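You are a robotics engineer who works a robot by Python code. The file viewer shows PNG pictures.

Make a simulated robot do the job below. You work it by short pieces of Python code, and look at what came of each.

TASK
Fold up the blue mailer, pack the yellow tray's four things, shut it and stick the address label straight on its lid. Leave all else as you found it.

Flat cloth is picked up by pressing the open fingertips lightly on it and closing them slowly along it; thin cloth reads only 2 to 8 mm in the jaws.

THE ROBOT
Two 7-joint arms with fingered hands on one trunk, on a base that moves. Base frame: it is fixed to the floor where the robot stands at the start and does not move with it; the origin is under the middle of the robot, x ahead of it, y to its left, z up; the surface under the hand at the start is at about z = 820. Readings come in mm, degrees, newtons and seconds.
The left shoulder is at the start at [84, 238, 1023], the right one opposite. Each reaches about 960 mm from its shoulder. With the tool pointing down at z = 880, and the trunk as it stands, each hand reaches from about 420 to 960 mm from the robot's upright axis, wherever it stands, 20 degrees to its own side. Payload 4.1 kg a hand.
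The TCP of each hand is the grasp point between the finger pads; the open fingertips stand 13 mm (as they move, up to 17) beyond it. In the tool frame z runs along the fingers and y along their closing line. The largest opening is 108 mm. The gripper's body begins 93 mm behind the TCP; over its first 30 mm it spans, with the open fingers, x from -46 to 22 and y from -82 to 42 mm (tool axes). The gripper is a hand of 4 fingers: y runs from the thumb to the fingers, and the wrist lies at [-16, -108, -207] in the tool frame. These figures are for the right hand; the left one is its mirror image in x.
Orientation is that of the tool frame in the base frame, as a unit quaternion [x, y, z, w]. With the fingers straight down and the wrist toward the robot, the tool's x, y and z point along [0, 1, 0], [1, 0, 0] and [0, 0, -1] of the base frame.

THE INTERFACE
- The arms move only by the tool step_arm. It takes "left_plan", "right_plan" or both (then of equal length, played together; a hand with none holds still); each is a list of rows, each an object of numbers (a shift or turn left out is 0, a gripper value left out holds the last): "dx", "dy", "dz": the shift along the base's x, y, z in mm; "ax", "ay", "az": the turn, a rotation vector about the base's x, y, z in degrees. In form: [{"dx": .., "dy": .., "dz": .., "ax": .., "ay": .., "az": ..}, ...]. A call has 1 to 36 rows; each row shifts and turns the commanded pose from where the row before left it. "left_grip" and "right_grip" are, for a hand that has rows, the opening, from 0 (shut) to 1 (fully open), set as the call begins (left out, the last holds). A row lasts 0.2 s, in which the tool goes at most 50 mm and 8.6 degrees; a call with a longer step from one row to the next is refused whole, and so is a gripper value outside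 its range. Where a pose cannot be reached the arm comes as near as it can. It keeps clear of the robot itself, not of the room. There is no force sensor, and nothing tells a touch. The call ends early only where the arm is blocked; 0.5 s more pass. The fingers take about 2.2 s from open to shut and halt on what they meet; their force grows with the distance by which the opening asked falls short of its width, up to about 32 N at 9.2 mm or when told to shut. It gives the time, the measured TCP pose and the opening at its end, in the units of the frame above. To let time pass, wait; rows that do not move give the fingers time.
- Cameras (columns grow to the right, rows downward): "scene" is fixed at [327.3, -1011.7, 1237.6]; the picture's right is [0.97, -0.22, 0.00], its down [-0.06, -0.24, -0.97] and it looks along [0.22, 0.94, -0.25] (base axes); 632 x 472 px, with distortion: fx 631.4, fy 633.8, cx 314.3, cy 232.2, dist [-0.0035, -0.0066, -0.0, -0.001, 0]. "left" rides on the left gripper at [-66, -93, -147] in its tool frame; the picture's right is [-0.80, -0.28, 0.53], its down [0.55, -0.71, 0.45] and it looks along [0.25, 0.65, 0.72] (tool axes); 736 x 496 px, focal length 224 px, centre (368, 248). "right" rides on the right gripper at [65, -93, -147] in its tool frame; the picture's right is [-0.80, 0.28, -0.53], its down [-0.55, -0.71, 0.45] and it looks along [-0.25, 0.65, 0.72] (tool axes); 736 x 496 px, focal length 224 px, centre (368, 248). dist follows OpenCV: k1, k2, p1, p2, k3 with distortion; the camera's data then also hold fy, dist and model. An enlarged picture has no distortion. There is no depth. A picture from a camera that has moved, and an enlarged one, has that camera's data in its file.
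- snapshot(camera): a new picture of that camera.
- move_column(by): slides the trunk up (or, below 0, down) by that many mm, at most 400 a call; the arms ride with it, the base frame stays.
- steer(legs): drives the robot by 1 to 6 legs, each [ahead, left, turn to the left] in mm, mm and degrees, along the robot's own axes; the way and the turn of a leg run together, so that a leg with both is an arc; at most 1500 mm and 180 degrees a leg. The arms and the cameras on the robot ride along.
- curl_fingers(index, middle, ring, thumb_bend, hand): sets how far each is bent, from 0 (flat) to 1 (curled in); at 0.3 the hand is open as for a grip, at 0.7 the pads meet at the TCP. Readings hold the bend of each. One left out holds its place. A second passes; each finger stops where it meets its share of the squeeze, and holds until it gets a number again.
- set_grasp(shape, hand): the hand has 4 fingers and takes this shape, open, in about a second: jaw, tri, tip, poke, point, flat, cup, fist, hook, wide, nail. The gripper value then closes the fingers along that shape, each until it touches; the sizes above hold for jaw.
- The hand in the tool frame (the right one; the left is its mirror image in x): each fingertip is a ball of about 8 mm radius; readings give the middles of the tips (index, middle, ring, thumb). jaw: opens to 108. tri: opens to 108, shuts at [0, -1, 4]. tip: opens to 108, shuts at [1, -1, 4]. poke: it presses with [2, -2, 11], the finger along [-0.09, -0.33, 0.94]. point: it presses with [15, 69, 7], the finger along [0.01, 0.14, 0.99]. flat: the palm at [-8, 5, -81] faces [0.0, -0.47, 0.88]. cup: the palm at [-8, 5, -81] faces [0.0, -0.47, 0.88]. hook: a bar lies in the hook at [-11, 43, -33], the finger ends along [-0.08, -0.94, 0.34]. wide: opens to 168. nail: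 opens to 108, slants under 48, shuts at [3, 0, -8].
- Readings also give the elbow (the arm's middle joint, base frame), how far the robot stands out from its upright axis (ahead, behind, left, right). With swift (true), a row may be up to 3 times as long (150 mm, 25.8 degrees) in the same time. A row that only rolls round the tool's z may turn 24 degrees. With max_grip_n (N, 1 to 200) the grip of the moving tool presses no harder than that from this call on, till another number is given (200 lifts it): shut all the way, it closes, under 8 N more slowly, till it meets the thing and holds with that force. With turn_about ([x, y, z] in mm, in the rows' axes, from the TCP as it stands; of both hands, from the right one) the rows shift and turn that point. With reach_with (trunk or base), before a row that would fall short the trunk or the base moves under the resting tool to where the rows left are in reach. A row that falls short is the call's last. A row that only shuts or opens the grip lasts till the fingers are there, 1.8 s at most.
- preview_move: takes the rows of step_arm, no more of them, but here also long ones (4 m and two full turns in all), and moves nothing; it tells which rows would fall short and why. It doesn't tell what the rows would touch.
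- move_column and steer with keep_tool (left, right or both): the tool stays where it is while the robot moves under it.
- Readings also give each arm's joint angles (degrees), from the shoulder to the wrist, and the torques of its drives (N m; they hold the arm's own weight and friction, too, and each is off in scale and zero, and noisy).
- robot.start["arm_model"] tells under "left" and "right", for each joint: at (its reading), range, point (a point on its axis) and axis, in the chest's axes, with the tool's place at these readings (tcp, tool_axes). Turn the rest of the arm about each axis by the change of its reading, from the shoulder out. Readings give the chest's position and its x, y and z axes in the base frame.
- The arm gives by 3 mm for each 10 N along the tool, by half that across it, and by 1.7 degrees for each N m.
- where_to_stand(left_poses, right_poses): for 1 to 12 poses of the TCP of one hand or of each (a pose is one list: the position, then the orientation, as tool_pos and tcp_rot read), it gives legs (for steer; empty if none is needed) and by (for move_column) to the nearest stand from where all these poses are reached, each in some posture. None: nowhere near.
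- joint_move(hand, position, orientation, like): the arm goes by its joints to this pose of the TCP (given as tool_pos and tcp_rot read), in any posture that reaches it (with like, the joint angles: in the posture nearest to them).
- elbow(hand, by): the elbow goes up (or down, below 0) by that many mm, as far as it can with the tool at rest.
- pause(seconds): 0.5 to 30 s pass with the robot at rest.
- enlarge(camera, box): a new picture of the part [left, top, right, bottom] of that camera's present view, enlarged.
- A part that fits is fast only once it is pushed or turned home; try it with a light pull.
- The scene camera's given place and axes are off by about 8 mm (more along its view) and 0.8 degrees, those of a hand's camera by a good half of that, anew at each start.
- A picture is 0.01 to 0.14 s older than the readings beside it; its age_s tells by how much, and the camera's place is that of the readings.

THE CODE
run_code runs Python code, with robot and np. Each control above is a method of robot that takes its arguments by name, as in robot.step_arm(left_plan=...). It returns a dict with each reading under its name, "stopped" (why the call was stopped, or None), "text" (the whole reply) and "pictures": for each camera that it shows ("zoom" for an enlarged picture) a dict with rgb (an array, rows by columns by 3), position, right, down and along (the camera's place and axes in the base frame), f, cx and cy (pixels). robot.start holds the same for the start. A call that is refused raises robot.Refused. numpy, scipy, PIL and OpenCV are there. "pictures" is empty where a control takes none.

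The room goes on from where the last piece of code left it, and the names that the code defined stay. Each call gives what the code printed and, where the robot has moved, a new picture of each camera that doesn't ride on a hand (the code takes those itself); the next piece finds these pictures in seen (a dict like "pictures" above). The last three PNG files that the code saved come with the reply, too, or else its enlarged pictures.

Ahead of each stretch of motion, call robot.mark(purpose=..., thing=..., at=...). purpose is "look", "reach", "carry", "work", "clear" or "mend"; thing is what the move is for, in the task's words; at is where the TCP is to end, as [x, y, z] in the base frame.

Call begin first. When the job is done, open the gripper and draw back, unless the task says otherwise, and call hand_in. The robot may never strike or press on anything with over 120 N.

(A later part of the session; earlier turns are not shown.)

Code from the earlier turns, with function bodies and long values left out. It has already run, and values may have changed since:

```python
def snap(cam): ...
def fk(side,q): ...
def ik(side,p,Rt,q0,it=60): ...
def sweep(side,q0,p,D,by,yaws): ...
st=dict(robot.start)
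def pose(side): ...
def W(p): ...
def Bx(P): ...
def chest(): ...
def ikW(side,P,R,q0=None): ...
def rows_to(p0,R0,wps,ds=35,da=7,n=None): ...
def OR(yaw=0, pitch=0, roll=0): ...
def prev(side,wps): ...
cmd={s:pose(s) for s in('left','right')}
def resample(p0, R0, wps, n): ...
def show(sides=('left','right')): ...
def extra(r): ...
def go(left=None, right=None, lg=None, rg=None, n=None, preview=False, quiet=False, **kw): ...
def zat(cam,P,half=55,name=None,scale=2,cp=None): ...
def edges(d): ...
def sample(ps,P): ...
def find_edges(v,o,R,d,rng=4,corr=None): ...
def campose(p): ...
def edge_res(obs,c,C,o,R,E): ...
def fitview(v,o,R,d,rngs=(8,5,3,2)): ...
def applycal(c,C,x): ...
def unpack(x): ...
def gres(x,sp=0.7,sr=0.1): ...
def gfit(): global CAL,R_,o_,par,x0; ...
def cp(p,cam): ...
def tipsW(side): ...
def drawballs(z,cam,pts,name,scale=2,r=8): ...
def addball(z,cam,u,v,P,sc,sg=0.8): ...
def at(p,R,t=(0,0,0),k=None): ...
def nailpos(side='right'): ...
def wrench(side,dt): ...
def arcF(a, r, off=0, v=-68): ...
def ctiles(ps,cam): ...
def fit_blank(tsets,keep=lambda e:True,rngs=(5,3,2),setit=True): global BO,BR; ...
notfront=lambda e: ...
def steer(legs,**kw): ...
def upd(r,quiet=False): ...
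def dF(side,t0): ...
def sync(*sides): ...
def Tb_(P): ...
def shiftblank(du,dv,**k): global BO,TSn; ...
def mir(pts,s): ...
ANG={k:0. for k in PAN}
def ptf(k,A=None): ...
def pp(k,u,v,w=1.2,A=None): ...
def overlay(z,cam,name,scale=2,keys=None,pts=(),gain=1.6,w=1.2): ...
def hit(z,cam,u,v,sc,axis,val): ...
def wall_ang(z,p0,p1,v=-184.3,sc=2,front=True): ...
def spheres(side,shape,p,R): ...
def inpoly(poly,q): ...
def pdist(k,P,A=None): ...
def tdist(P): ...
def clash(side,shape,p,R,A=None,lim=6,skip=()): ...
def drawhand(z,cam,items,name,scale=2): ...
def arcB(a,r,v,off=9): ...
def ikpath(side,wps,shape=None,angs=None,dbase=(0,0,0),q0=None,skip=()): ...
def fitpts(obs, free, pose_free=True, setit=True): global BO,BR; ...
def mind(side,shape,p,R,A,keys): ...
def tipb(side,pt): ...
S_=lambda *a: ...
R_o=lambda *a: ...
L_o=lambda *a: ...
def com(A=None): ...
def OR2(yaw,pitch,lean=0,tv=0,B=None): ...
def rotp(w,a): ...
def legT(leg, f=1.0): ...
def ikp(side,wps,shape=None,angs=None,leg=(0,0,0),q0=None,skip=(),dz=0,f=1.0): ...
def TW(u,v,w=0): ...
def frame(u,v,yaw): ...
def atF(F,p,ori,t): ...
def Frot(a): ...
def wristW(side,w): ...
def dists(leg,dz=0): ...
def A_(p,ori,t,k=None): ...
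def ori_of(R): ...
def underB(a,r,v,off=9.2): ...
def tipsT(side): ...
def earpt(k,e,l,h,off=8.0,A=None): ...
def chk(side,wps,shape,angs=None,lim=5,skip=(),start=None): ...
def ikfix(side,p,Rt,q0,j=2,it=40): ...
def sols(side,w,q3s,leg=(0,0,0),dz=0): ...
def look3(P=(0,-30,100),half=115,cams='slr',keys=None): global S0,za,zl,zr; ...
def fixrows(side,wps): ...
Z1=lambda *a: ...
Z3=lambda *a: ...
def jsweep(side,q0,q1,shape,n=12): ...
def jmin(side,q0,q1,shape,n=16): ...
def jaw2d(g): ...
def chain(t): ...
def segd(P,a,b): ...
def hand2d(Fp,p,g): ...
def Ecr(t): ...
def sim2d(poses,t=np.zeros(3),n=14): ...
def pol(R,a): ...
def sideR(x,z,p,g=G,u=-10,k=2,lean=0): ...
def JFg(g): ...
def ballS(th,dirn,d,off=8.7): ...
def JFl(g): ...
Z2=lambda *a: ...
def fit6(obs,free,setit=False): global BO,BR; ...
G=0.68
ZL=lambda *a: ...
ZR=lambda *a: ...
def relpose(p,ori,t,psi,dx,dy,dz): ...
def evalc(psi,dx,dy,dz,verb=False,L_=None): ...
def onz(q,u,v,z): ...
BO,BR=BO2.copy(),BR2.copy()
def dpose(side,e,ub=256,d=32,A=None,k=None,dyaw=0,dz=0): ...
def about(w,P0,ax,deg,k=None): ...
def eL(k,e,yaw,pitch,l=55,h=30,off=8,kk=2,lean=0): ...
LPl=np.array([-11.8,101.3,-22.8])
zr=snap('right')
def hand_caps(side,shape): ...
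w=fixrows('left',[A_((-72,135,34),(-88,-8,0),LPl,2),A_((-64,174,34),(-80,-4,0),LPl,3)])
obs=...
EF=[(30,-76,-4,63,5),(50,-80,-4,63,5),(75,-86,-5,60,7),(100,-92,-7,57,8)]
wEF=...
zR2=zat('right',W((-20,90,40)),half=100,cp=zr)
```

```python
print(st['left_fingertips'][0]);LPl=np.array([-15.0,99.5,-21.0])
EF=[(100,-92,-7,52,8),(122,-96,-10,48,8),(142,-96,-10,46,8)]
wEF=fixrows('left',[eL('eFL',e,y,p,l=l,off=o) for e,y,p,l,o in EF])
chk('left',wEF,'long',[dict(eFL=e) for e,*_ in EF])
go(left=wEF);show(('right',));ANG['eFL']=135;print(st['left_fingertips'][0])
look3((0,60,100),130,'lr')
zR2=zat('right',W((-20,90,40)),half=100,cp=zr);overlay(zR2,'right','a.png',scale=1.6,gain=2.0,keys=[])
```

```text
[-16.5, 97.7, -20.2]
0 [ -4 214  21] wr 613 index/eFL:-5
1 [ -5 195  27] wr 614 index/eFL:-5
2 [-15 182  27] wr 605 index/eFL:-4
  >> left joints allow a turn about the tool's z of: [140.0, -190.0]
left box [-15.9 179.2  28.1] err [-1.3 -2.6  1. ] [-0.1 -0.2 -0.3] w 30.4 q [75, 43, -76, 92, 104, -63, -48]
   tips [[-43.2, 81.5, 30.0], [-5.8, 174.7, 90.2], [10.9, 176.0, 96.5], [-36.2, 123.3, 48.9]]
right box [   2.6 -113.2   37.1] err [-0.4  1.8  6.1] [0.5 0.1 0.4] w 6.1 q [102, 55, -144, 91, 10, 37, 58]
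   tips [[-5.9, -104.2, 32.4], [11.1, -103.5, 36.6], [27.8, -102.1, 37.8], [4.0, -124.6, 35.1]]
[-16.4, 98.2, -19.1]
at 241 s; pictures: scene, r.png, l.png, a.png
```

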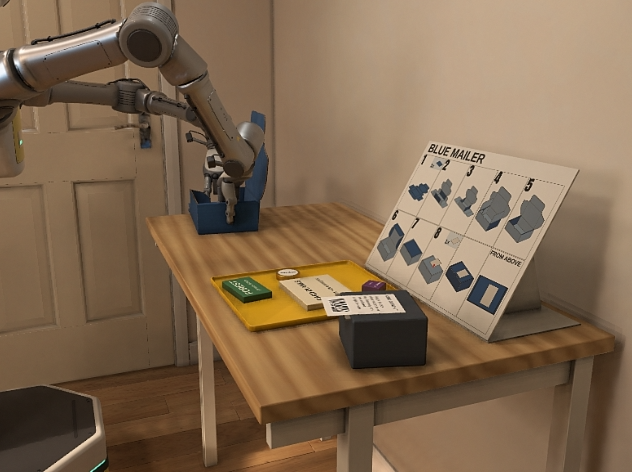

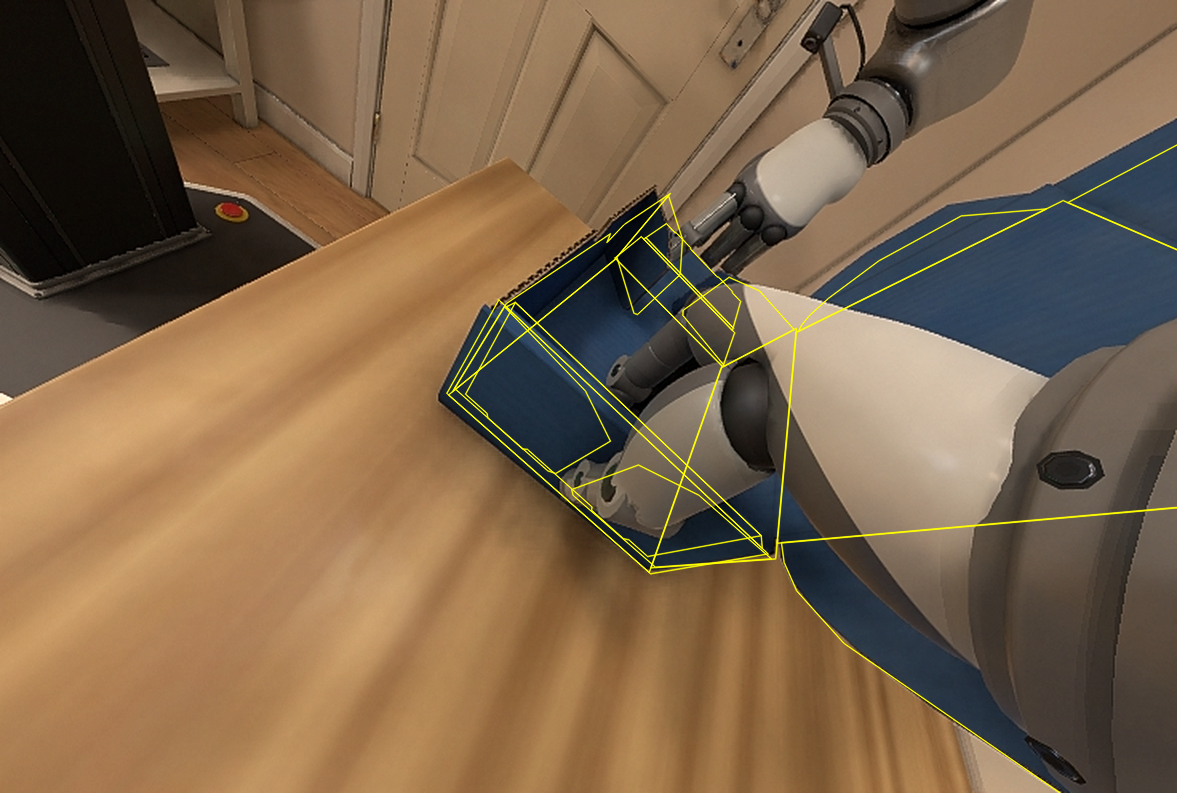

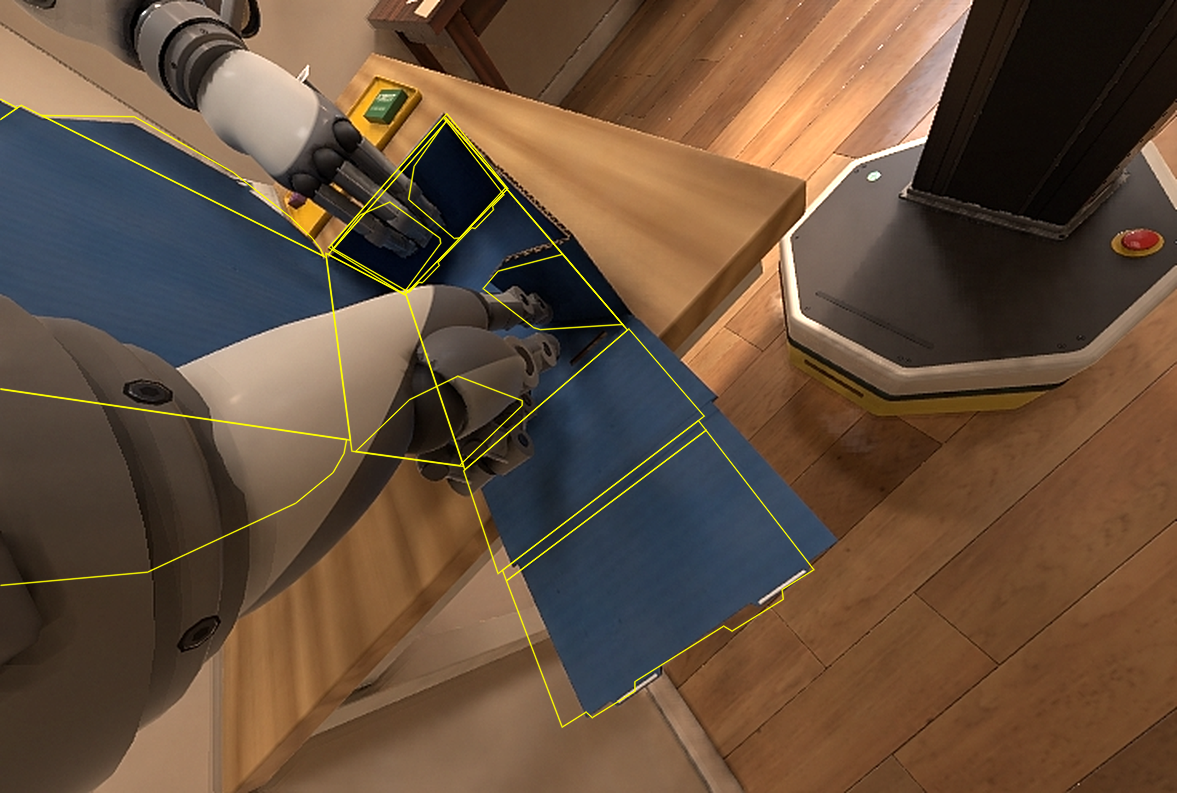

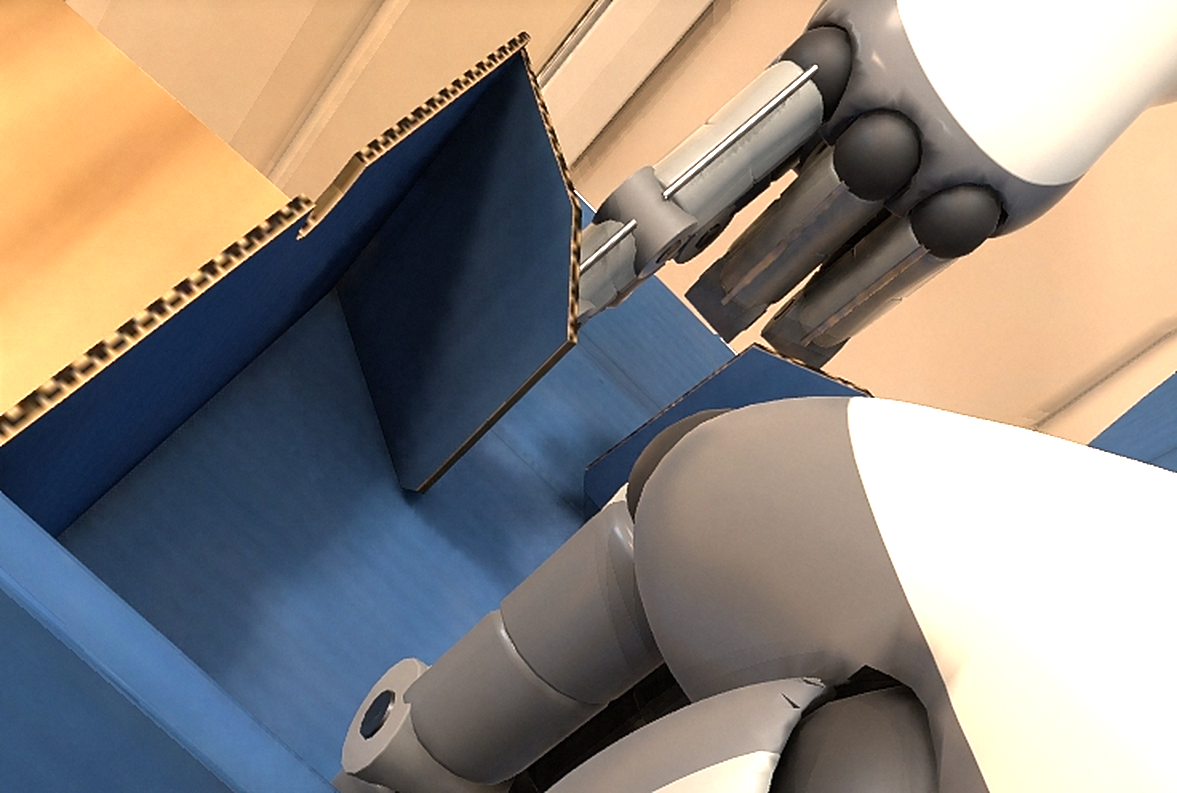

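```python
ANG.update(eFL=128,F=90)
obs=[L_o(587,716,'IL',70.5,273.8,2),L_o(836,541,'IL',-70.5,273.8,2),L_o(717,398,'SL',-77.5,193,2),L_o(572,238,'F',-153,113,1),
ZR(579,210,'eFL',-147.8,159.3,1),ZR(574,341,'eFL',-135.2,184.3,1),ZR(421,491,'eFL',-83.5,184.3,1),ZR(526,36,'F',-153,113,1),ZR(756,345,'eBL',135.2,184.3,2),ZR(586,468,'eBL',83.5,184.3,2),
R_o(438,398,'SR',-77.5,-116,0),R_o(483,306,'SR',-77.5,-193,0)]
fit6(obs,['F','eFL','eBL'],True);print(ori_of(pose('right')[1]),tipb('left',np.array(st['left_fingertips'][0])))
LPl=np.array([-16.4,98.2,-19.5]);PP=pose('right')[0]
ANG['F']=87
wEF=fixrows('left',[about(eL('eFL',e,y,p,l=l,off=o),PP,[0,0,1],d,2) for e,y,p,l,o,d in((150,-97,-10,50,8,3),(170,-97,-10,52,7,6))])
print([Bx(w[0]+w[1]@LPl).round() for w in wEF])
go(left=wEF);show(('right',));ANG['eFL']=168;print(st['left_fingertips'][0])
look3((0,60,100),130,'lr')
zR2=zat('right',W((-60,90,40)),half=100,cp=zr);overlay(zR2,'right','a.png',scale=1.6,gain=2.0,keys=[])
```

```text
shift [-5.4 -1.1  2.1] roll,pitch,dz [-0.  -0.4 -1. ] {'F': 91.4, 'eFL': 136.1, 'eBL': 89.4} res [0.3 0.5 0.6 0.9 0.4 0.1 0.1 1.2 0.3 1.1 0.3 0.6]
98.8940446892994 [-34.8  84.   30. ]
[array([-55.,  71.,  33.]), array([-79.,  55.,  32.])]
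  >> left joints allow a turn about the tool's z of: [160.0, -170.0]
left box [-62.4 153.1  31.2] err [-1.8 -2.   1.3] [-0.1  0.1  0. ] w 31.0 q [76, 47, -80, 108, 94, -55, -26]
   tips [[-79.4, 53.0, 33.5], [-51.6, 149.6, 93.2], [-35.0, 152.4, 99.4], [-77.3, 95.6, 52.1]]
right box [   2.8 -112.5   36.6] err [-1.5  1.6  5.6] [0.4 0.1 0.7] w 6.1 q [102, 55, -144, 91, 10, 37, 58]
   tips [[-8.1, -106.6, 33.8], [11.2, -102.9, 34.8], [28.6, -99.2, 36.4], [4.8, -124.1, 33.0]]
[-15.3, 98.5, -19.5]
at 243 s; pictures: scene, r.png, l.png, a.png
```

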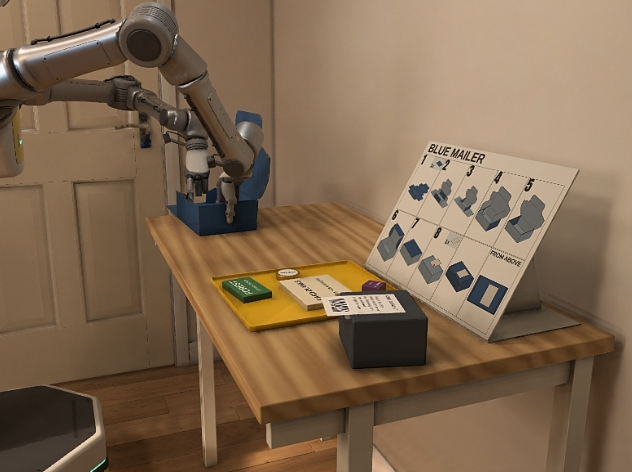

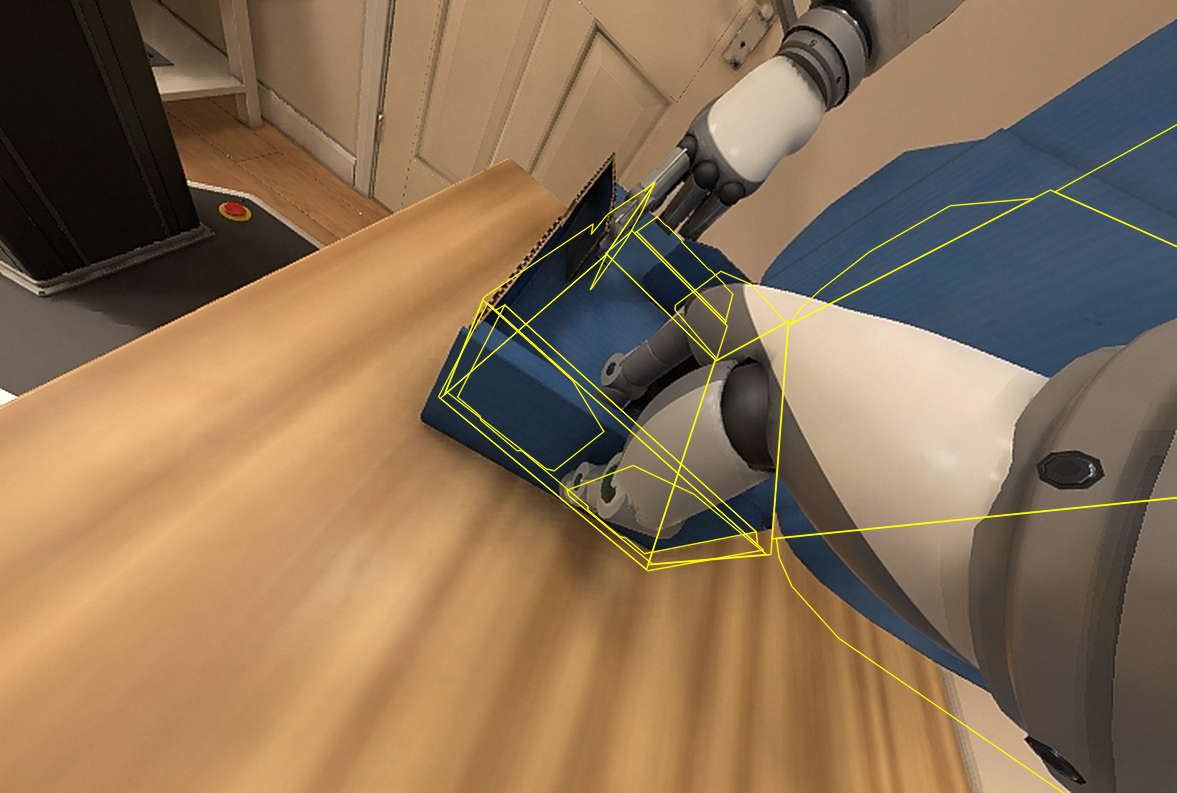

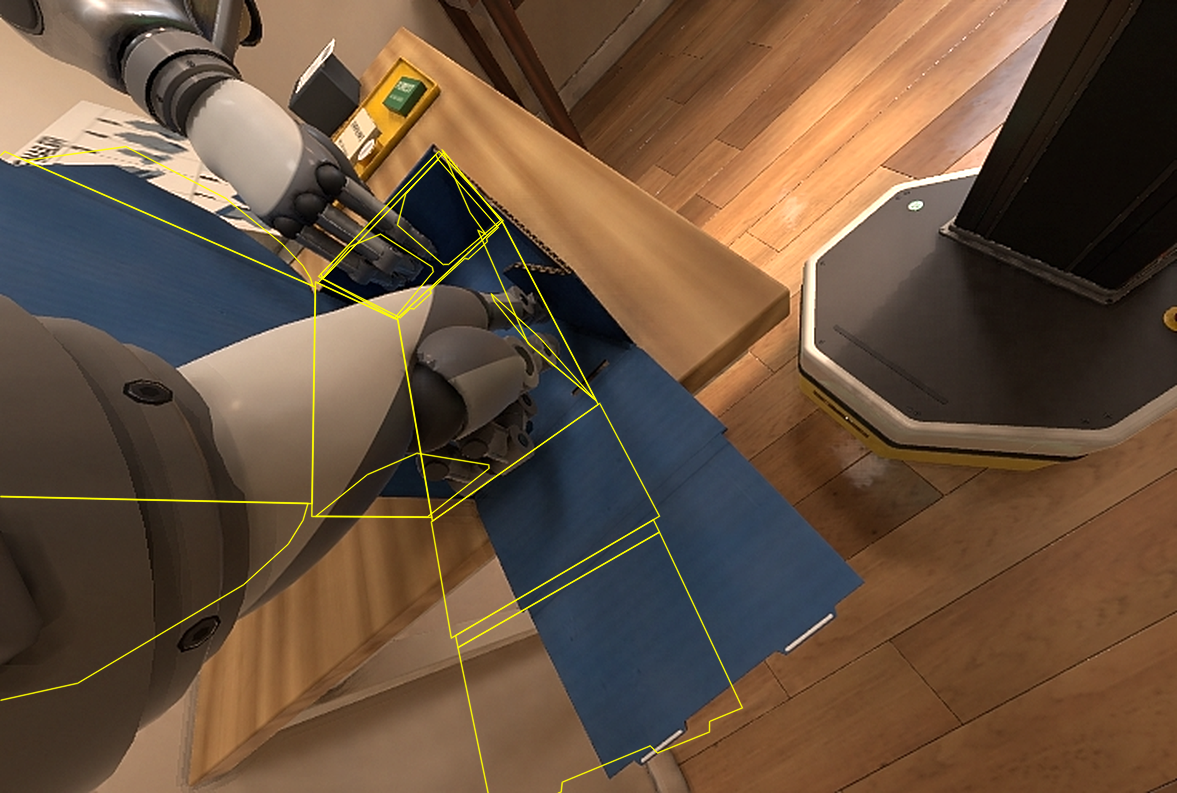

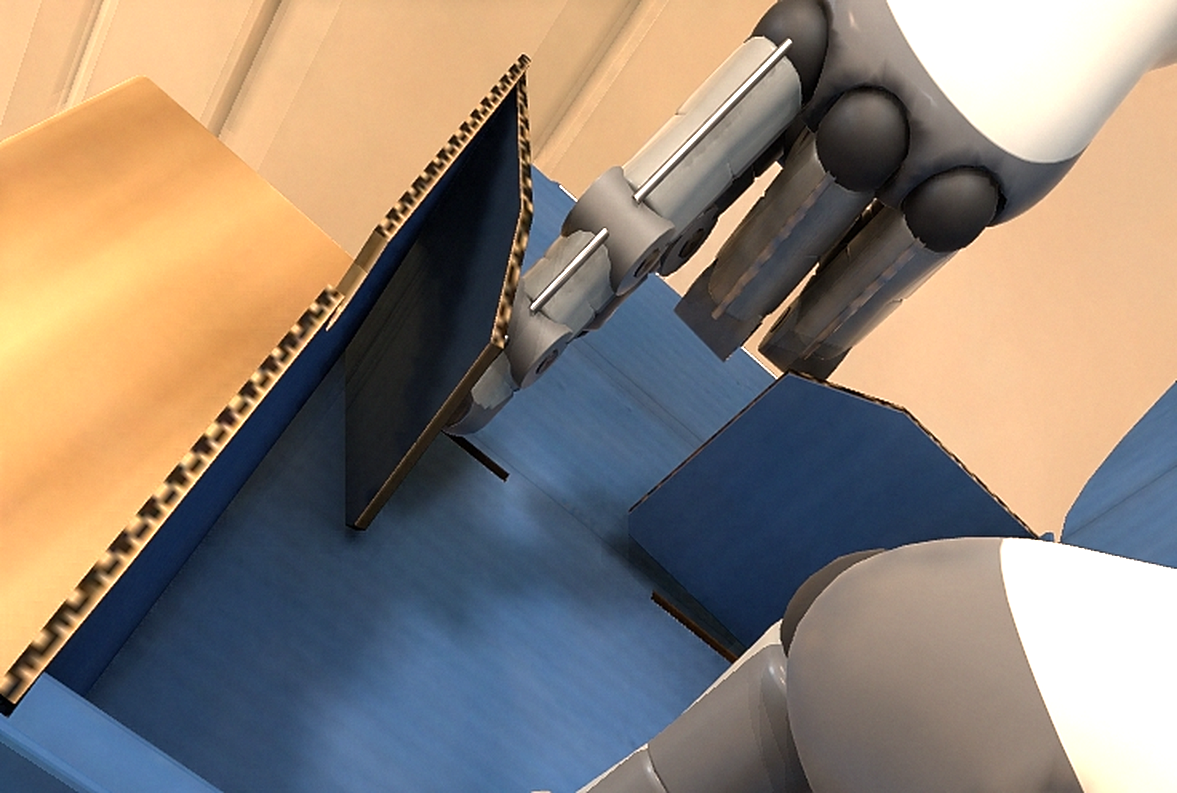

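```python
ANG.update(eFL=158,F=91)
obs=[L_o(610,778,'IL',70.5,273.8,2),L_o(863,581,'IL',-70.5,273.8,2),L_o(727,431,'SL',-77.5,193,2),L_o(574,275,'F',-153,113,1),L_o(604,362,'base',-55,109,2.4),L_o(574,393,'base',-25,109,2.4),
ZR(527,215,'eFL',-147.8,159.3,1),ZR(498,346,'eFL',-135.2,184.3,1),ZR(361,528,'eFL',-83.5,184.3,1),ZR(526,56,'F',-153,113,1),ZR(790,372,'eBL',135.2,184.3,2),ZR(630,511,'eBL',83.5,184.3,2),ZR(507,478,'base',-25,109,2.4),ZR(653,595,'base',25,109,2.4),
R_o(421,419,'SR',-77.5,-116,0),R_o(461,328,'SR',-77.5,-193,0),R_o(903,152,'dL',271.8,171.9,2),R_o(1003,128,'lid',302,105,2)]
fit6(obs,['F','eFL','eBL','lid','dL'],True);print(ori_of(pose('right')[1]),ori_of(pose('left')[1]),tipb('left',np.array(st['left_fingertips'][0])))
print('box in table',Tb_(BO),np.degrees(np.arctan2(BR[1,0],BR[0,0]))-9.15)
```

```text
shift [-19.9  -3.3  10.5] roll,pitch,dz [-0.2 -0.5  0.5] {'F': 91.4, 'eFL': 158.8, 'eBL': 89.9, 'lid': -1.9, 'dL': -4.4} res [0.4 0.2 1.  0.8 0.4 0.6 0.5 0.4 0.3 0.5 0.4 0.3 0.2 0.3 0.6 0.5 0.9 1.2]
88.61937947382185 -101.48246206014184 [-48.2  66.1  33.5]
box in table [-20.27825485 167.79613911   0.        ] 4.051054412236704
at 243 s; pictures: none, as the robot has not moved
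```

```python
LPl=np.array([-15.3,98.5,-19.5]);PP=pose('right')[0]
w=fixrows('left',[about(eL('eFL',170,-101,-10,l=52,off=7.5),PP,[0,0,1],3.5,3)])
go(left=w);show(('right',));ANG['eFL']=168
look3((0,60,100),130,'lr')
zR2=zat('right',W((-60,90,40)),half=100,cp=zr);overlay(zR2,'right','a.png',scale=1.6,gain=2.0,keys=[])
```

```text
>> left joints allow a turn about the tool's z of: [170.0, -160.0]
left box [-40.8 155.2  30.9] err [-0.6 -1.4  2.2] [ 0.   0.1 -0.2] w 30.7 q [75, 48, -81, 114, 88, -53, -15]
   tips [[-67.5, 57.9, 33.7], [-30.5, 150.3, 92.9], [-13.7, 151.2, 99.1], [-62.3, 99.8, 51.7]]
right box [   2.5 -111.6   36.4] err [-1.1  1.8  5.4] [0.3 0.1 1. ] w 6.8 q [102, 55, -144, 91, 10, 37, 58]
   tips [[-6.2, -103.9, 34.8], [12.1, -103.4, 36.1], [30.2, -103.2, 36.9], [2.5, -123.4, 32.8]]
at 244 s; pictures: scene, r.png, l.png, a.png
```

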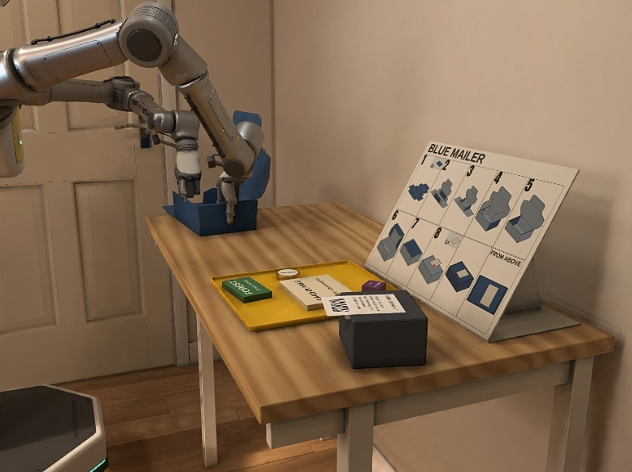

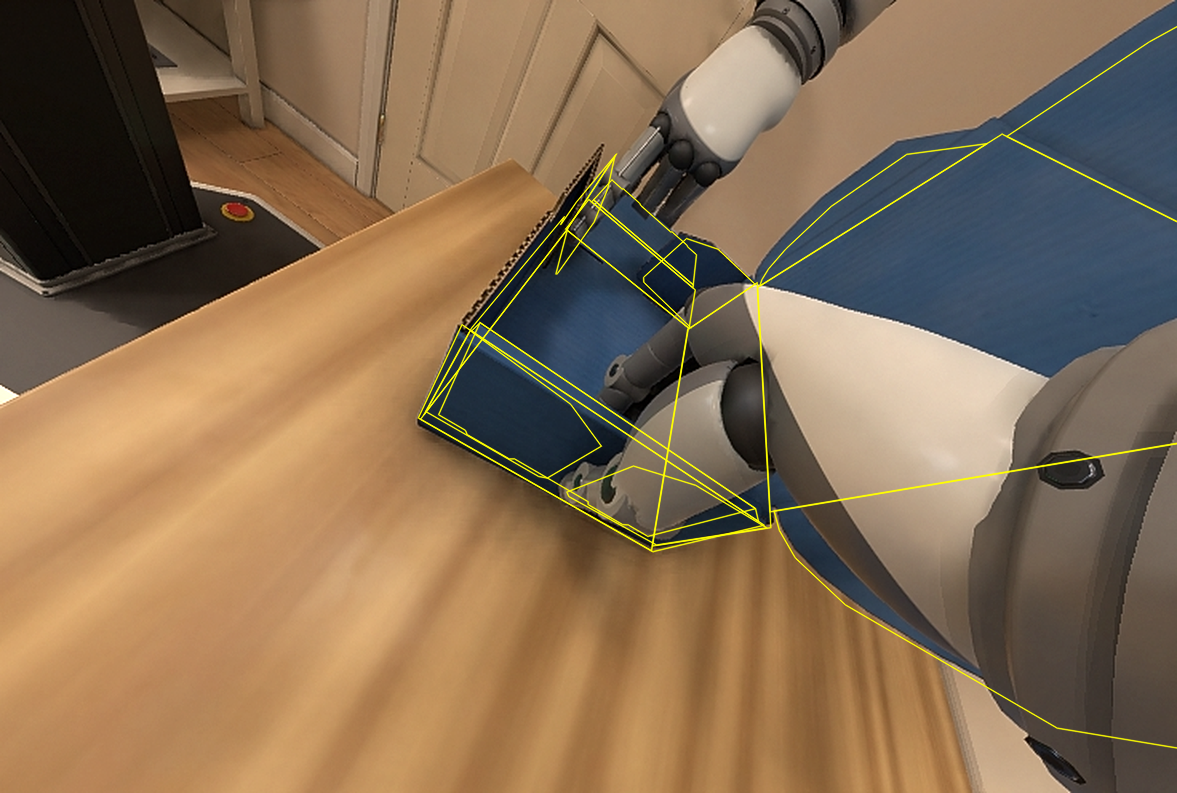

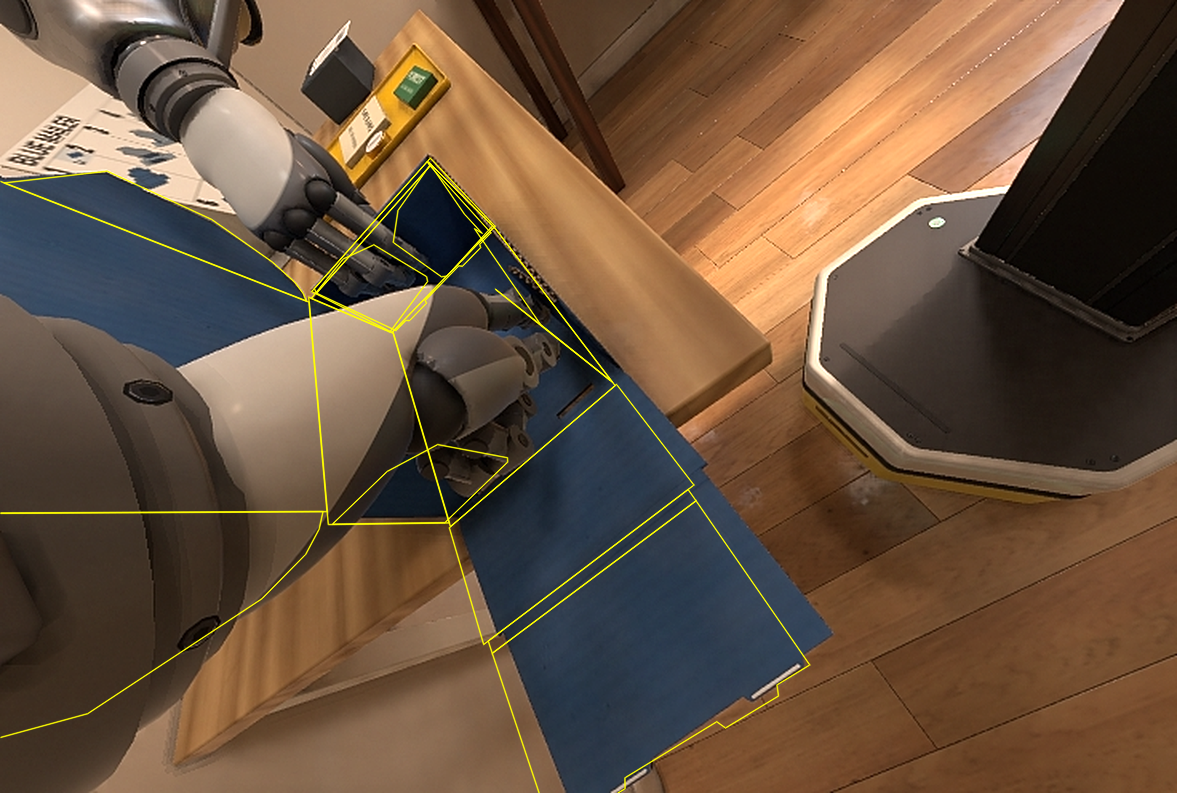

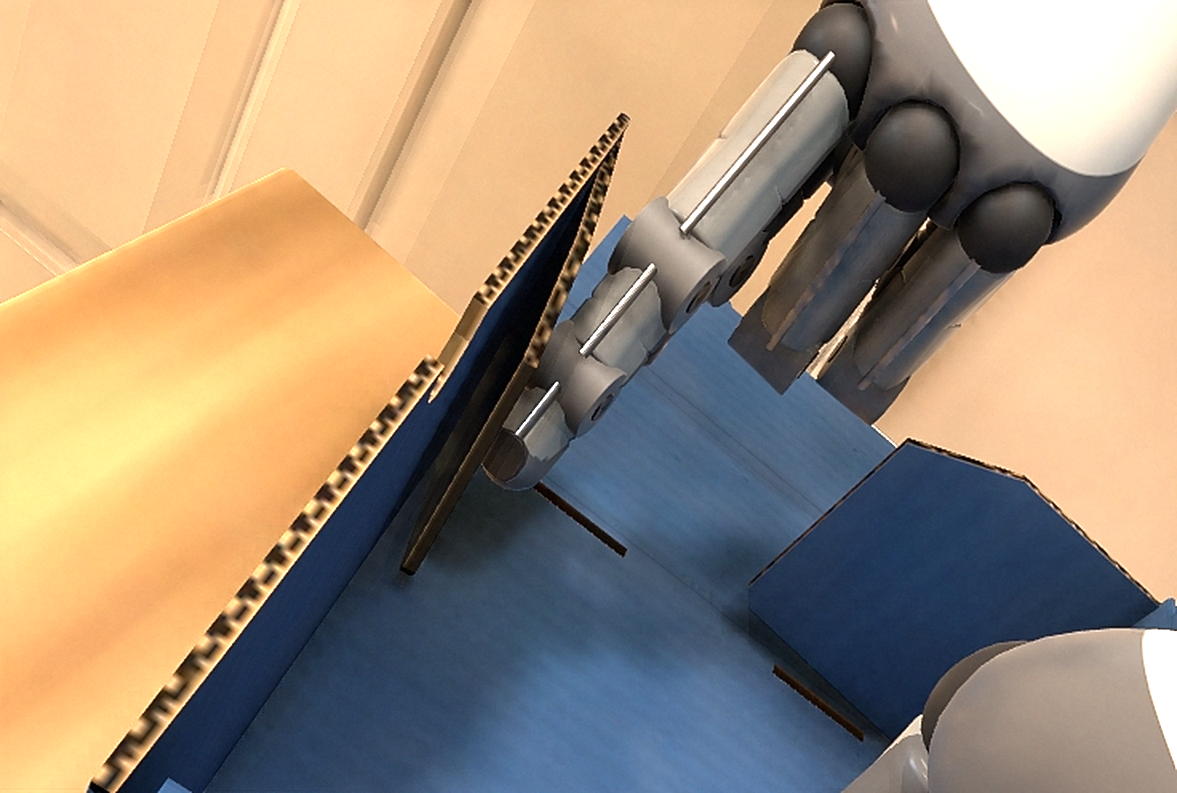

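```python
obs=[L_o(832,635,'IL',-70.5,273.8,2),L_o(707,465,'SL',-77.5,193,2),L_o(591,385,'base',-55,109,2.4),L_o(559,415,'base',-25,109,2.4),
ZR(531,368,'eFL',-135.2,184.3,1),ZR(407,571,'eFL',-83.5,184.3,1),ZR(626,116,'F',-153,113,1),ZR(909,441,'eBL',135.2,184.3,2),ZR(750,584,'eBL',83.5,184.3,2),ZR(625,553,'base',-25,109,2.4),ZR(775,668,'base',25,109,2.4),ZR(862,738,'base',55,109,2.4),
R_o(418,423,'SR',-77.5,-116,0),R_o(457,326,'SR',-77.5,-193,0),R_o(898,141,'dL',271.8,171.9,2),R_o(998,117,'lid',302,105,2)]
fit6(obs,['F','eFL','eBL','lid','dL'],True);print(ori_of(pose('right')[1]),ori_of(pose('left')[1]),tipb('left',np.array(st['left_fingertips'][0])))
print('box in table',Tb_(BO),np.degrees(np.arctan2(BR[1,0],BR[0,0]))-9.15)
def sideL(x,z,p,g=G,u=10,k=2,lean=0): return A_([u,116-x,z],(-90,p,lean),JFl(g),k)
back=[(150,-100,-10,9),(122,-97,-10,10),(95,-93,-7,11),(72,-90,-4,12)]
wOut=fixrows('left',[eL('eFL',e,y,p,l=52,off=o) for e,y,p,o in back]+[A_((-15,200,50),(-90,8,0),LPl,2),A_((-5,290,75),(-90,35,0),LPl,4),sideL(-185,10,58,k=4)])
chk('left',wOut,'long',[dict(eFL=e) for e in (150,122,95,88)])
ANG['eFL']=88
wIn=fixrows('left',[sideL(-180,-28,66,k=2),sideL(-132,-24,70,k=2)])
chk('left',wIn,0.68,start=wOut[-1][:2])
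TH_=[(0,0,45,70),(20,30,45,62),(40,60,47,52),(59,88,50,44)]
wUp=fixrows('left',[sideL(*ballS(a,b,d),p) for a,b,d,p in TH_]+[sideL(x,z,p) for x,z,p in((-30,133,42),(-1,135.8,41),(25.5,129.8,40))])
print([ballS(a,b,d).round() for a,b,d,p in TH_])
chk('left',wUp,0.68,[dict(SL=a,sL=(b-a)/2,IL=(b-a)/2) for a,b,*_ in TH_+[(72,105),(84,118),(91,130)]],start=wIn[-1][:2])
go(left=wOut+wIn,preview=True);ikp('left',wOut[-2:]+wIn+wUp)
```

```text
shift [-3.4 -1.2  2.2] roll,pitch,dz [-0.6 -0.8  2.2] {'F': 90.5, 'eFL': 171.9, 'eBL': 91.3, 'lid': -3.4, 'dL': -4.8} res [0.4 0.7 0.9 1.2 0.8 0.6 0.2 0.8 0.5 0.6 0.3 1.2 1.1 0.4 0.3 0.9]
86.72913657755991 -99.92969604577094 [-61.6  61.5  33.7]
box in table [-23.63544656 166.36489229   0.        ] 6.2953153928881225
0 [ -9 169  29] wr 528 index/eFL:-3 ring/eBL:4
1 [  1 193  29] wr 527 index/eFL:-3
2 [ -3 220  23] wr 512 index/eFL:-4
3 [-15 241  18] wr 493 index/eFL:-0
4 [  0 295  17] wr 512 
5 [ 10 360   3] wr 582 
6 [  0 328 -25] wr 629 
0 [  0 318 -67] wr 672 
1 [  0 267 -64] wr 671 index/IL:-7 middle/IL:-7 ring/IL:-8
[array([-129.,   -7.]), array([-122.,   45.]), array([-94.,  92.]), array([-52., 123.])]
0 [  0 264 -48] wr 659 index/IL:-10 middle/IL:-10 ring/IL:-9
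1 [  0 262   8] wr 606 index/IL:-9 middle/IL:-9 ring/IL:-9
2 [  0 241  60] wr 555 index/IL:-10 middle/IL:-10 ring/IL:-10
3 [  0 202  96] wr 524 index/IL:-5 middle/IL:-5 ring/IL:-3
4 [  0 181 107] wr 517 index/IL:0 middle/IL:0 ring/IL:3
5 [  0 153 110] wr 515 
6 [  0 127 105] wr 517 index/IL:1 middle/IL:1 ring/IL:4
every row is in reach
left fingertips at the last pose, as now bent (base frame): [[344.0, 931.0, 858.0], [348.0, 1011.0, 773.0], [362.0, 1020.0, 772.0], [338.0, 954.0, 820.0]]
[ 10 360   3] [ 20  44  -7  93 114 -77 -69] e 0.0 mg 38 elbT [-401.  764.  100.] 
[  0 328 -25] [ 17  27   7  79 119 -90 -81] e 0.0 mg 25 elbT [-407.  678.   32.] 
[  0 318 -67] [ 20  21  12  64 119 -98 -90] e 0.0 mg 17 elbT [-386.  643.   25.] 
[  0 267 -64] [ 20  16  11  64 119 -96 -91] e 0.0 mg 19 elbT [-383.  612.   15.] 
[  0 264 -48] [ 19  17  10  69 120 -93 -89] e 0.0 mg 22 elbT [-390.  614.   13.] 
[  0 262   8] [ 17  22   5  86 119 -83 -76] e 0.0 mg 32 elbT [-405.  647.   18.] 
[  0 241  60] [ 19  29  -2 100 113 -73 -63] e 0.0 mg 42 elbT [-394.  683.   41.] 
[  0 202  96] [ 24  34 -11 108 106 -65 -50] e 0.0 mg 36 elbT [-363.  705.   72.] 
[  0 181 107] [ 27  35 -15 110 103 -62 -46] e 0.0 mg 34 elbT [-348.  706.   84.] 
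[  0 153 110] [ 30  35 -19 111 100 -59 -43] e 0.0 mg 33 elbT [-332.  699.   90.] 
[  0 127 105] [ 32  34 -23 110  97 -56 -41] e 0.0 mg 34 elbT [-320.  690.   94.]
at 244 s; pictures: scene
```

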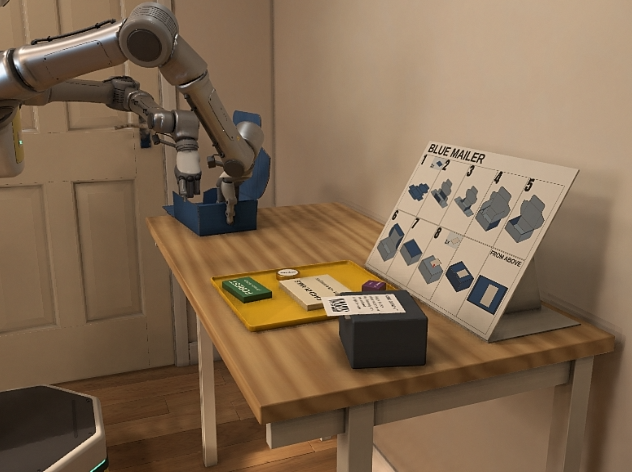

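```python
robot.mark(purpose='reach',thing='blue mailer: left side wall',at=sideL(-134,-41,70,u=0)[0].tolist())
go(left=wOut[:6])
upd(robot.set_grasp(shape='jaw',hand='left'))
wIn=fixrows('left',[sideL(-205,-5,55,u=5,k=4),sideL(-185,-40,68,u=0,k=3)])
chk('left',wIn,0.75);go(left=wIn+[sideL(-134,-41,70,u=0)],preview=True)
go(left=wIn,lg=0.68)
look3((0,60,100),130,'lr')
```

```text
>> left joints allow a turn about the tool's z of: [130.0, -100.0]
left box [  9.7 359.3   4.5] err [-0.6 -0.2  2. ] [ 0.1 -0.6 -0.4] w 31.5 q [35, 66, -44, 91, 146, -56, -89]
   tips [[-7.8, 290.1, 78.4], [20.4, 400.6, 51.0], [36.9, 407.1, 53.4], [-4.9, 333.2, 59.9]]
0 [ -5 350 -39] wr 631 
1 [-10 321 -79] wr 679 
every row is in reach
left fingertips at the last pose, as now bent (base frame): [[341.0, 922.0, 798.0], [360.0, 927.0, 794.0], [376.0, 935.0, 797.0], [346.0, 967.0, 687.0]]
  >> left joints allow a turn about the tool's z of: [90.0, -280.0]
left box [-11.  320.1 -79.3] err [-1.  -1.1  0. ] [-0.2 -0.3 -0.1] w 74.7 q [21, 34, -14, 58, 144, -89, -104]
   tips [[-19.5, 299.7, -39.6], [-1.6, 300.1, -39.6], [16.1, 303.6, -37.0], [-4.7, 333.9, -120.6]]
at 250 s; pictures: scene, r.png, l.png
```

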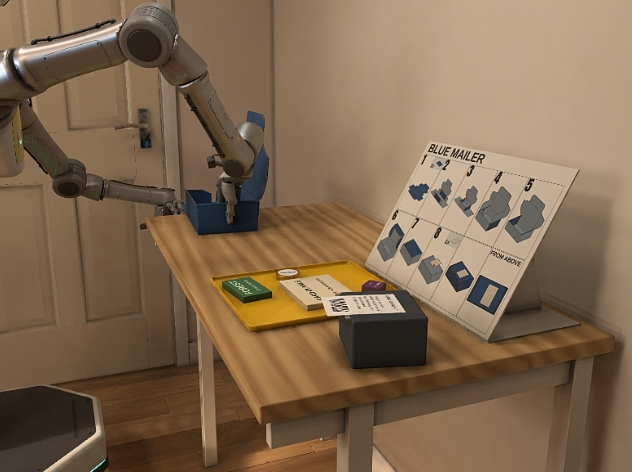

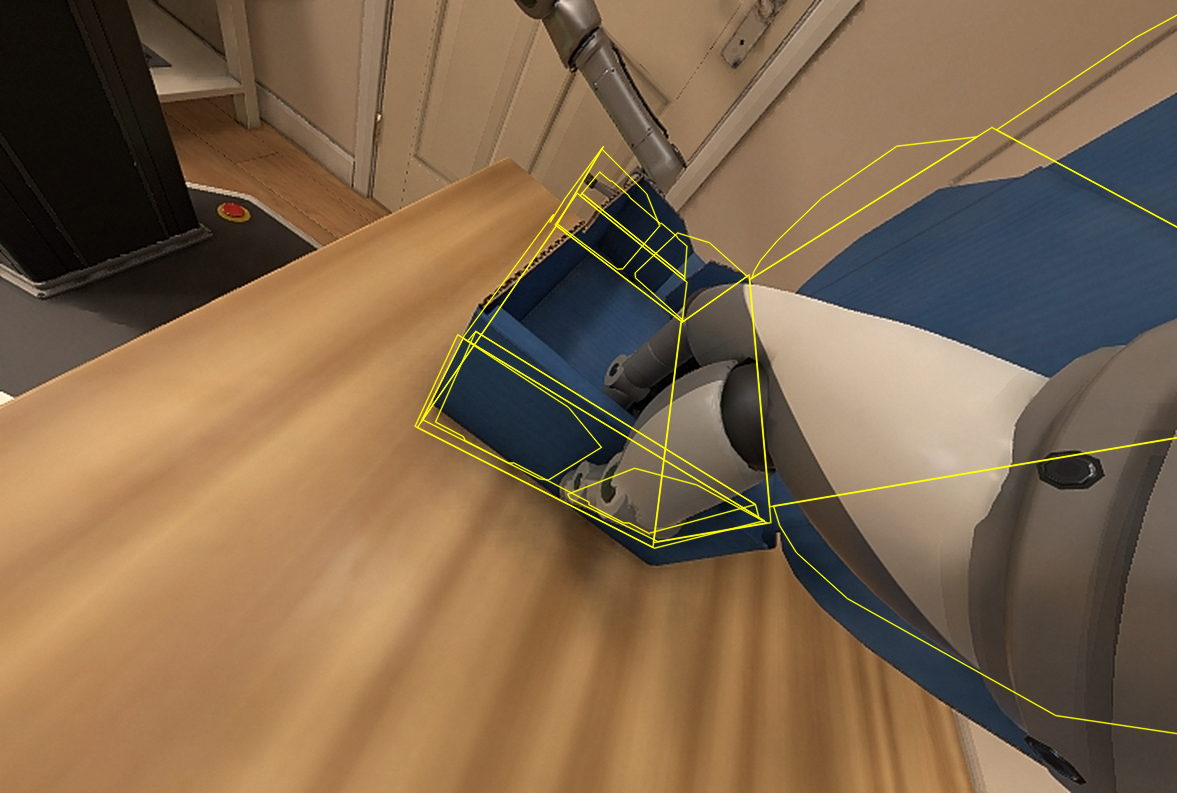

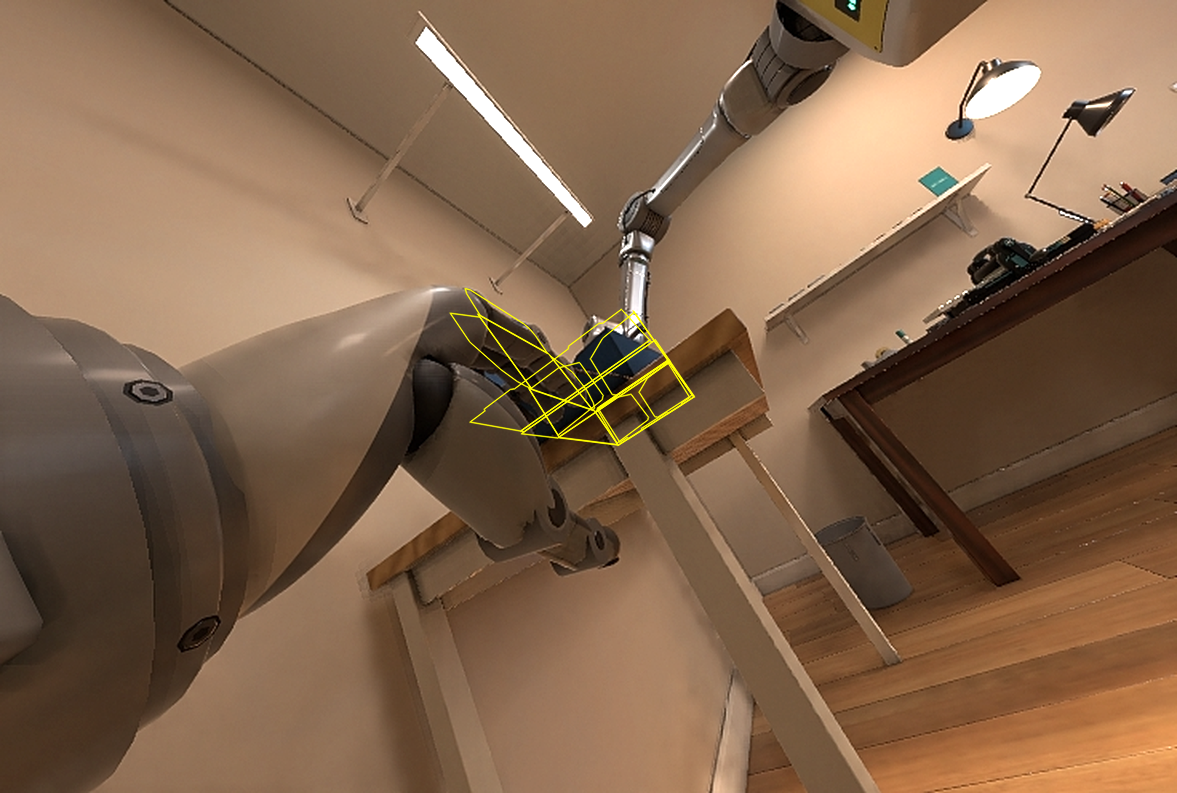

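```python
zR2=zat('right',W((0,100,40)),half=110,cp=zr);overlay(zR2,'right','a.png',scale=1.6,gain=2.0,keys=[]);overlay(zr,'right','r.png',scale=1.6,gain=1.7,keys=[])
S0=snap('scene');za=zat('scene',W((0,30,80)),half=90);overlay(za,'scene','l.png',scale=2.0,keys=[]);show(('right',))
```

```text
right box [   2.9 -109.8   36.1] err [0.3 2.5 5.1] [0.5 0.3 0.6] w 6.8 q [102, 55, -144, 91, 10, 37, 58]
   tips [[-4.6, -100.1, 33.0], [13.3, -103.5, 36.2], [30.3, -105.2, 37.4], [1.4, -120.9, 33.1]]
at 250 s; pictures: a.png, r.png, l.png
```

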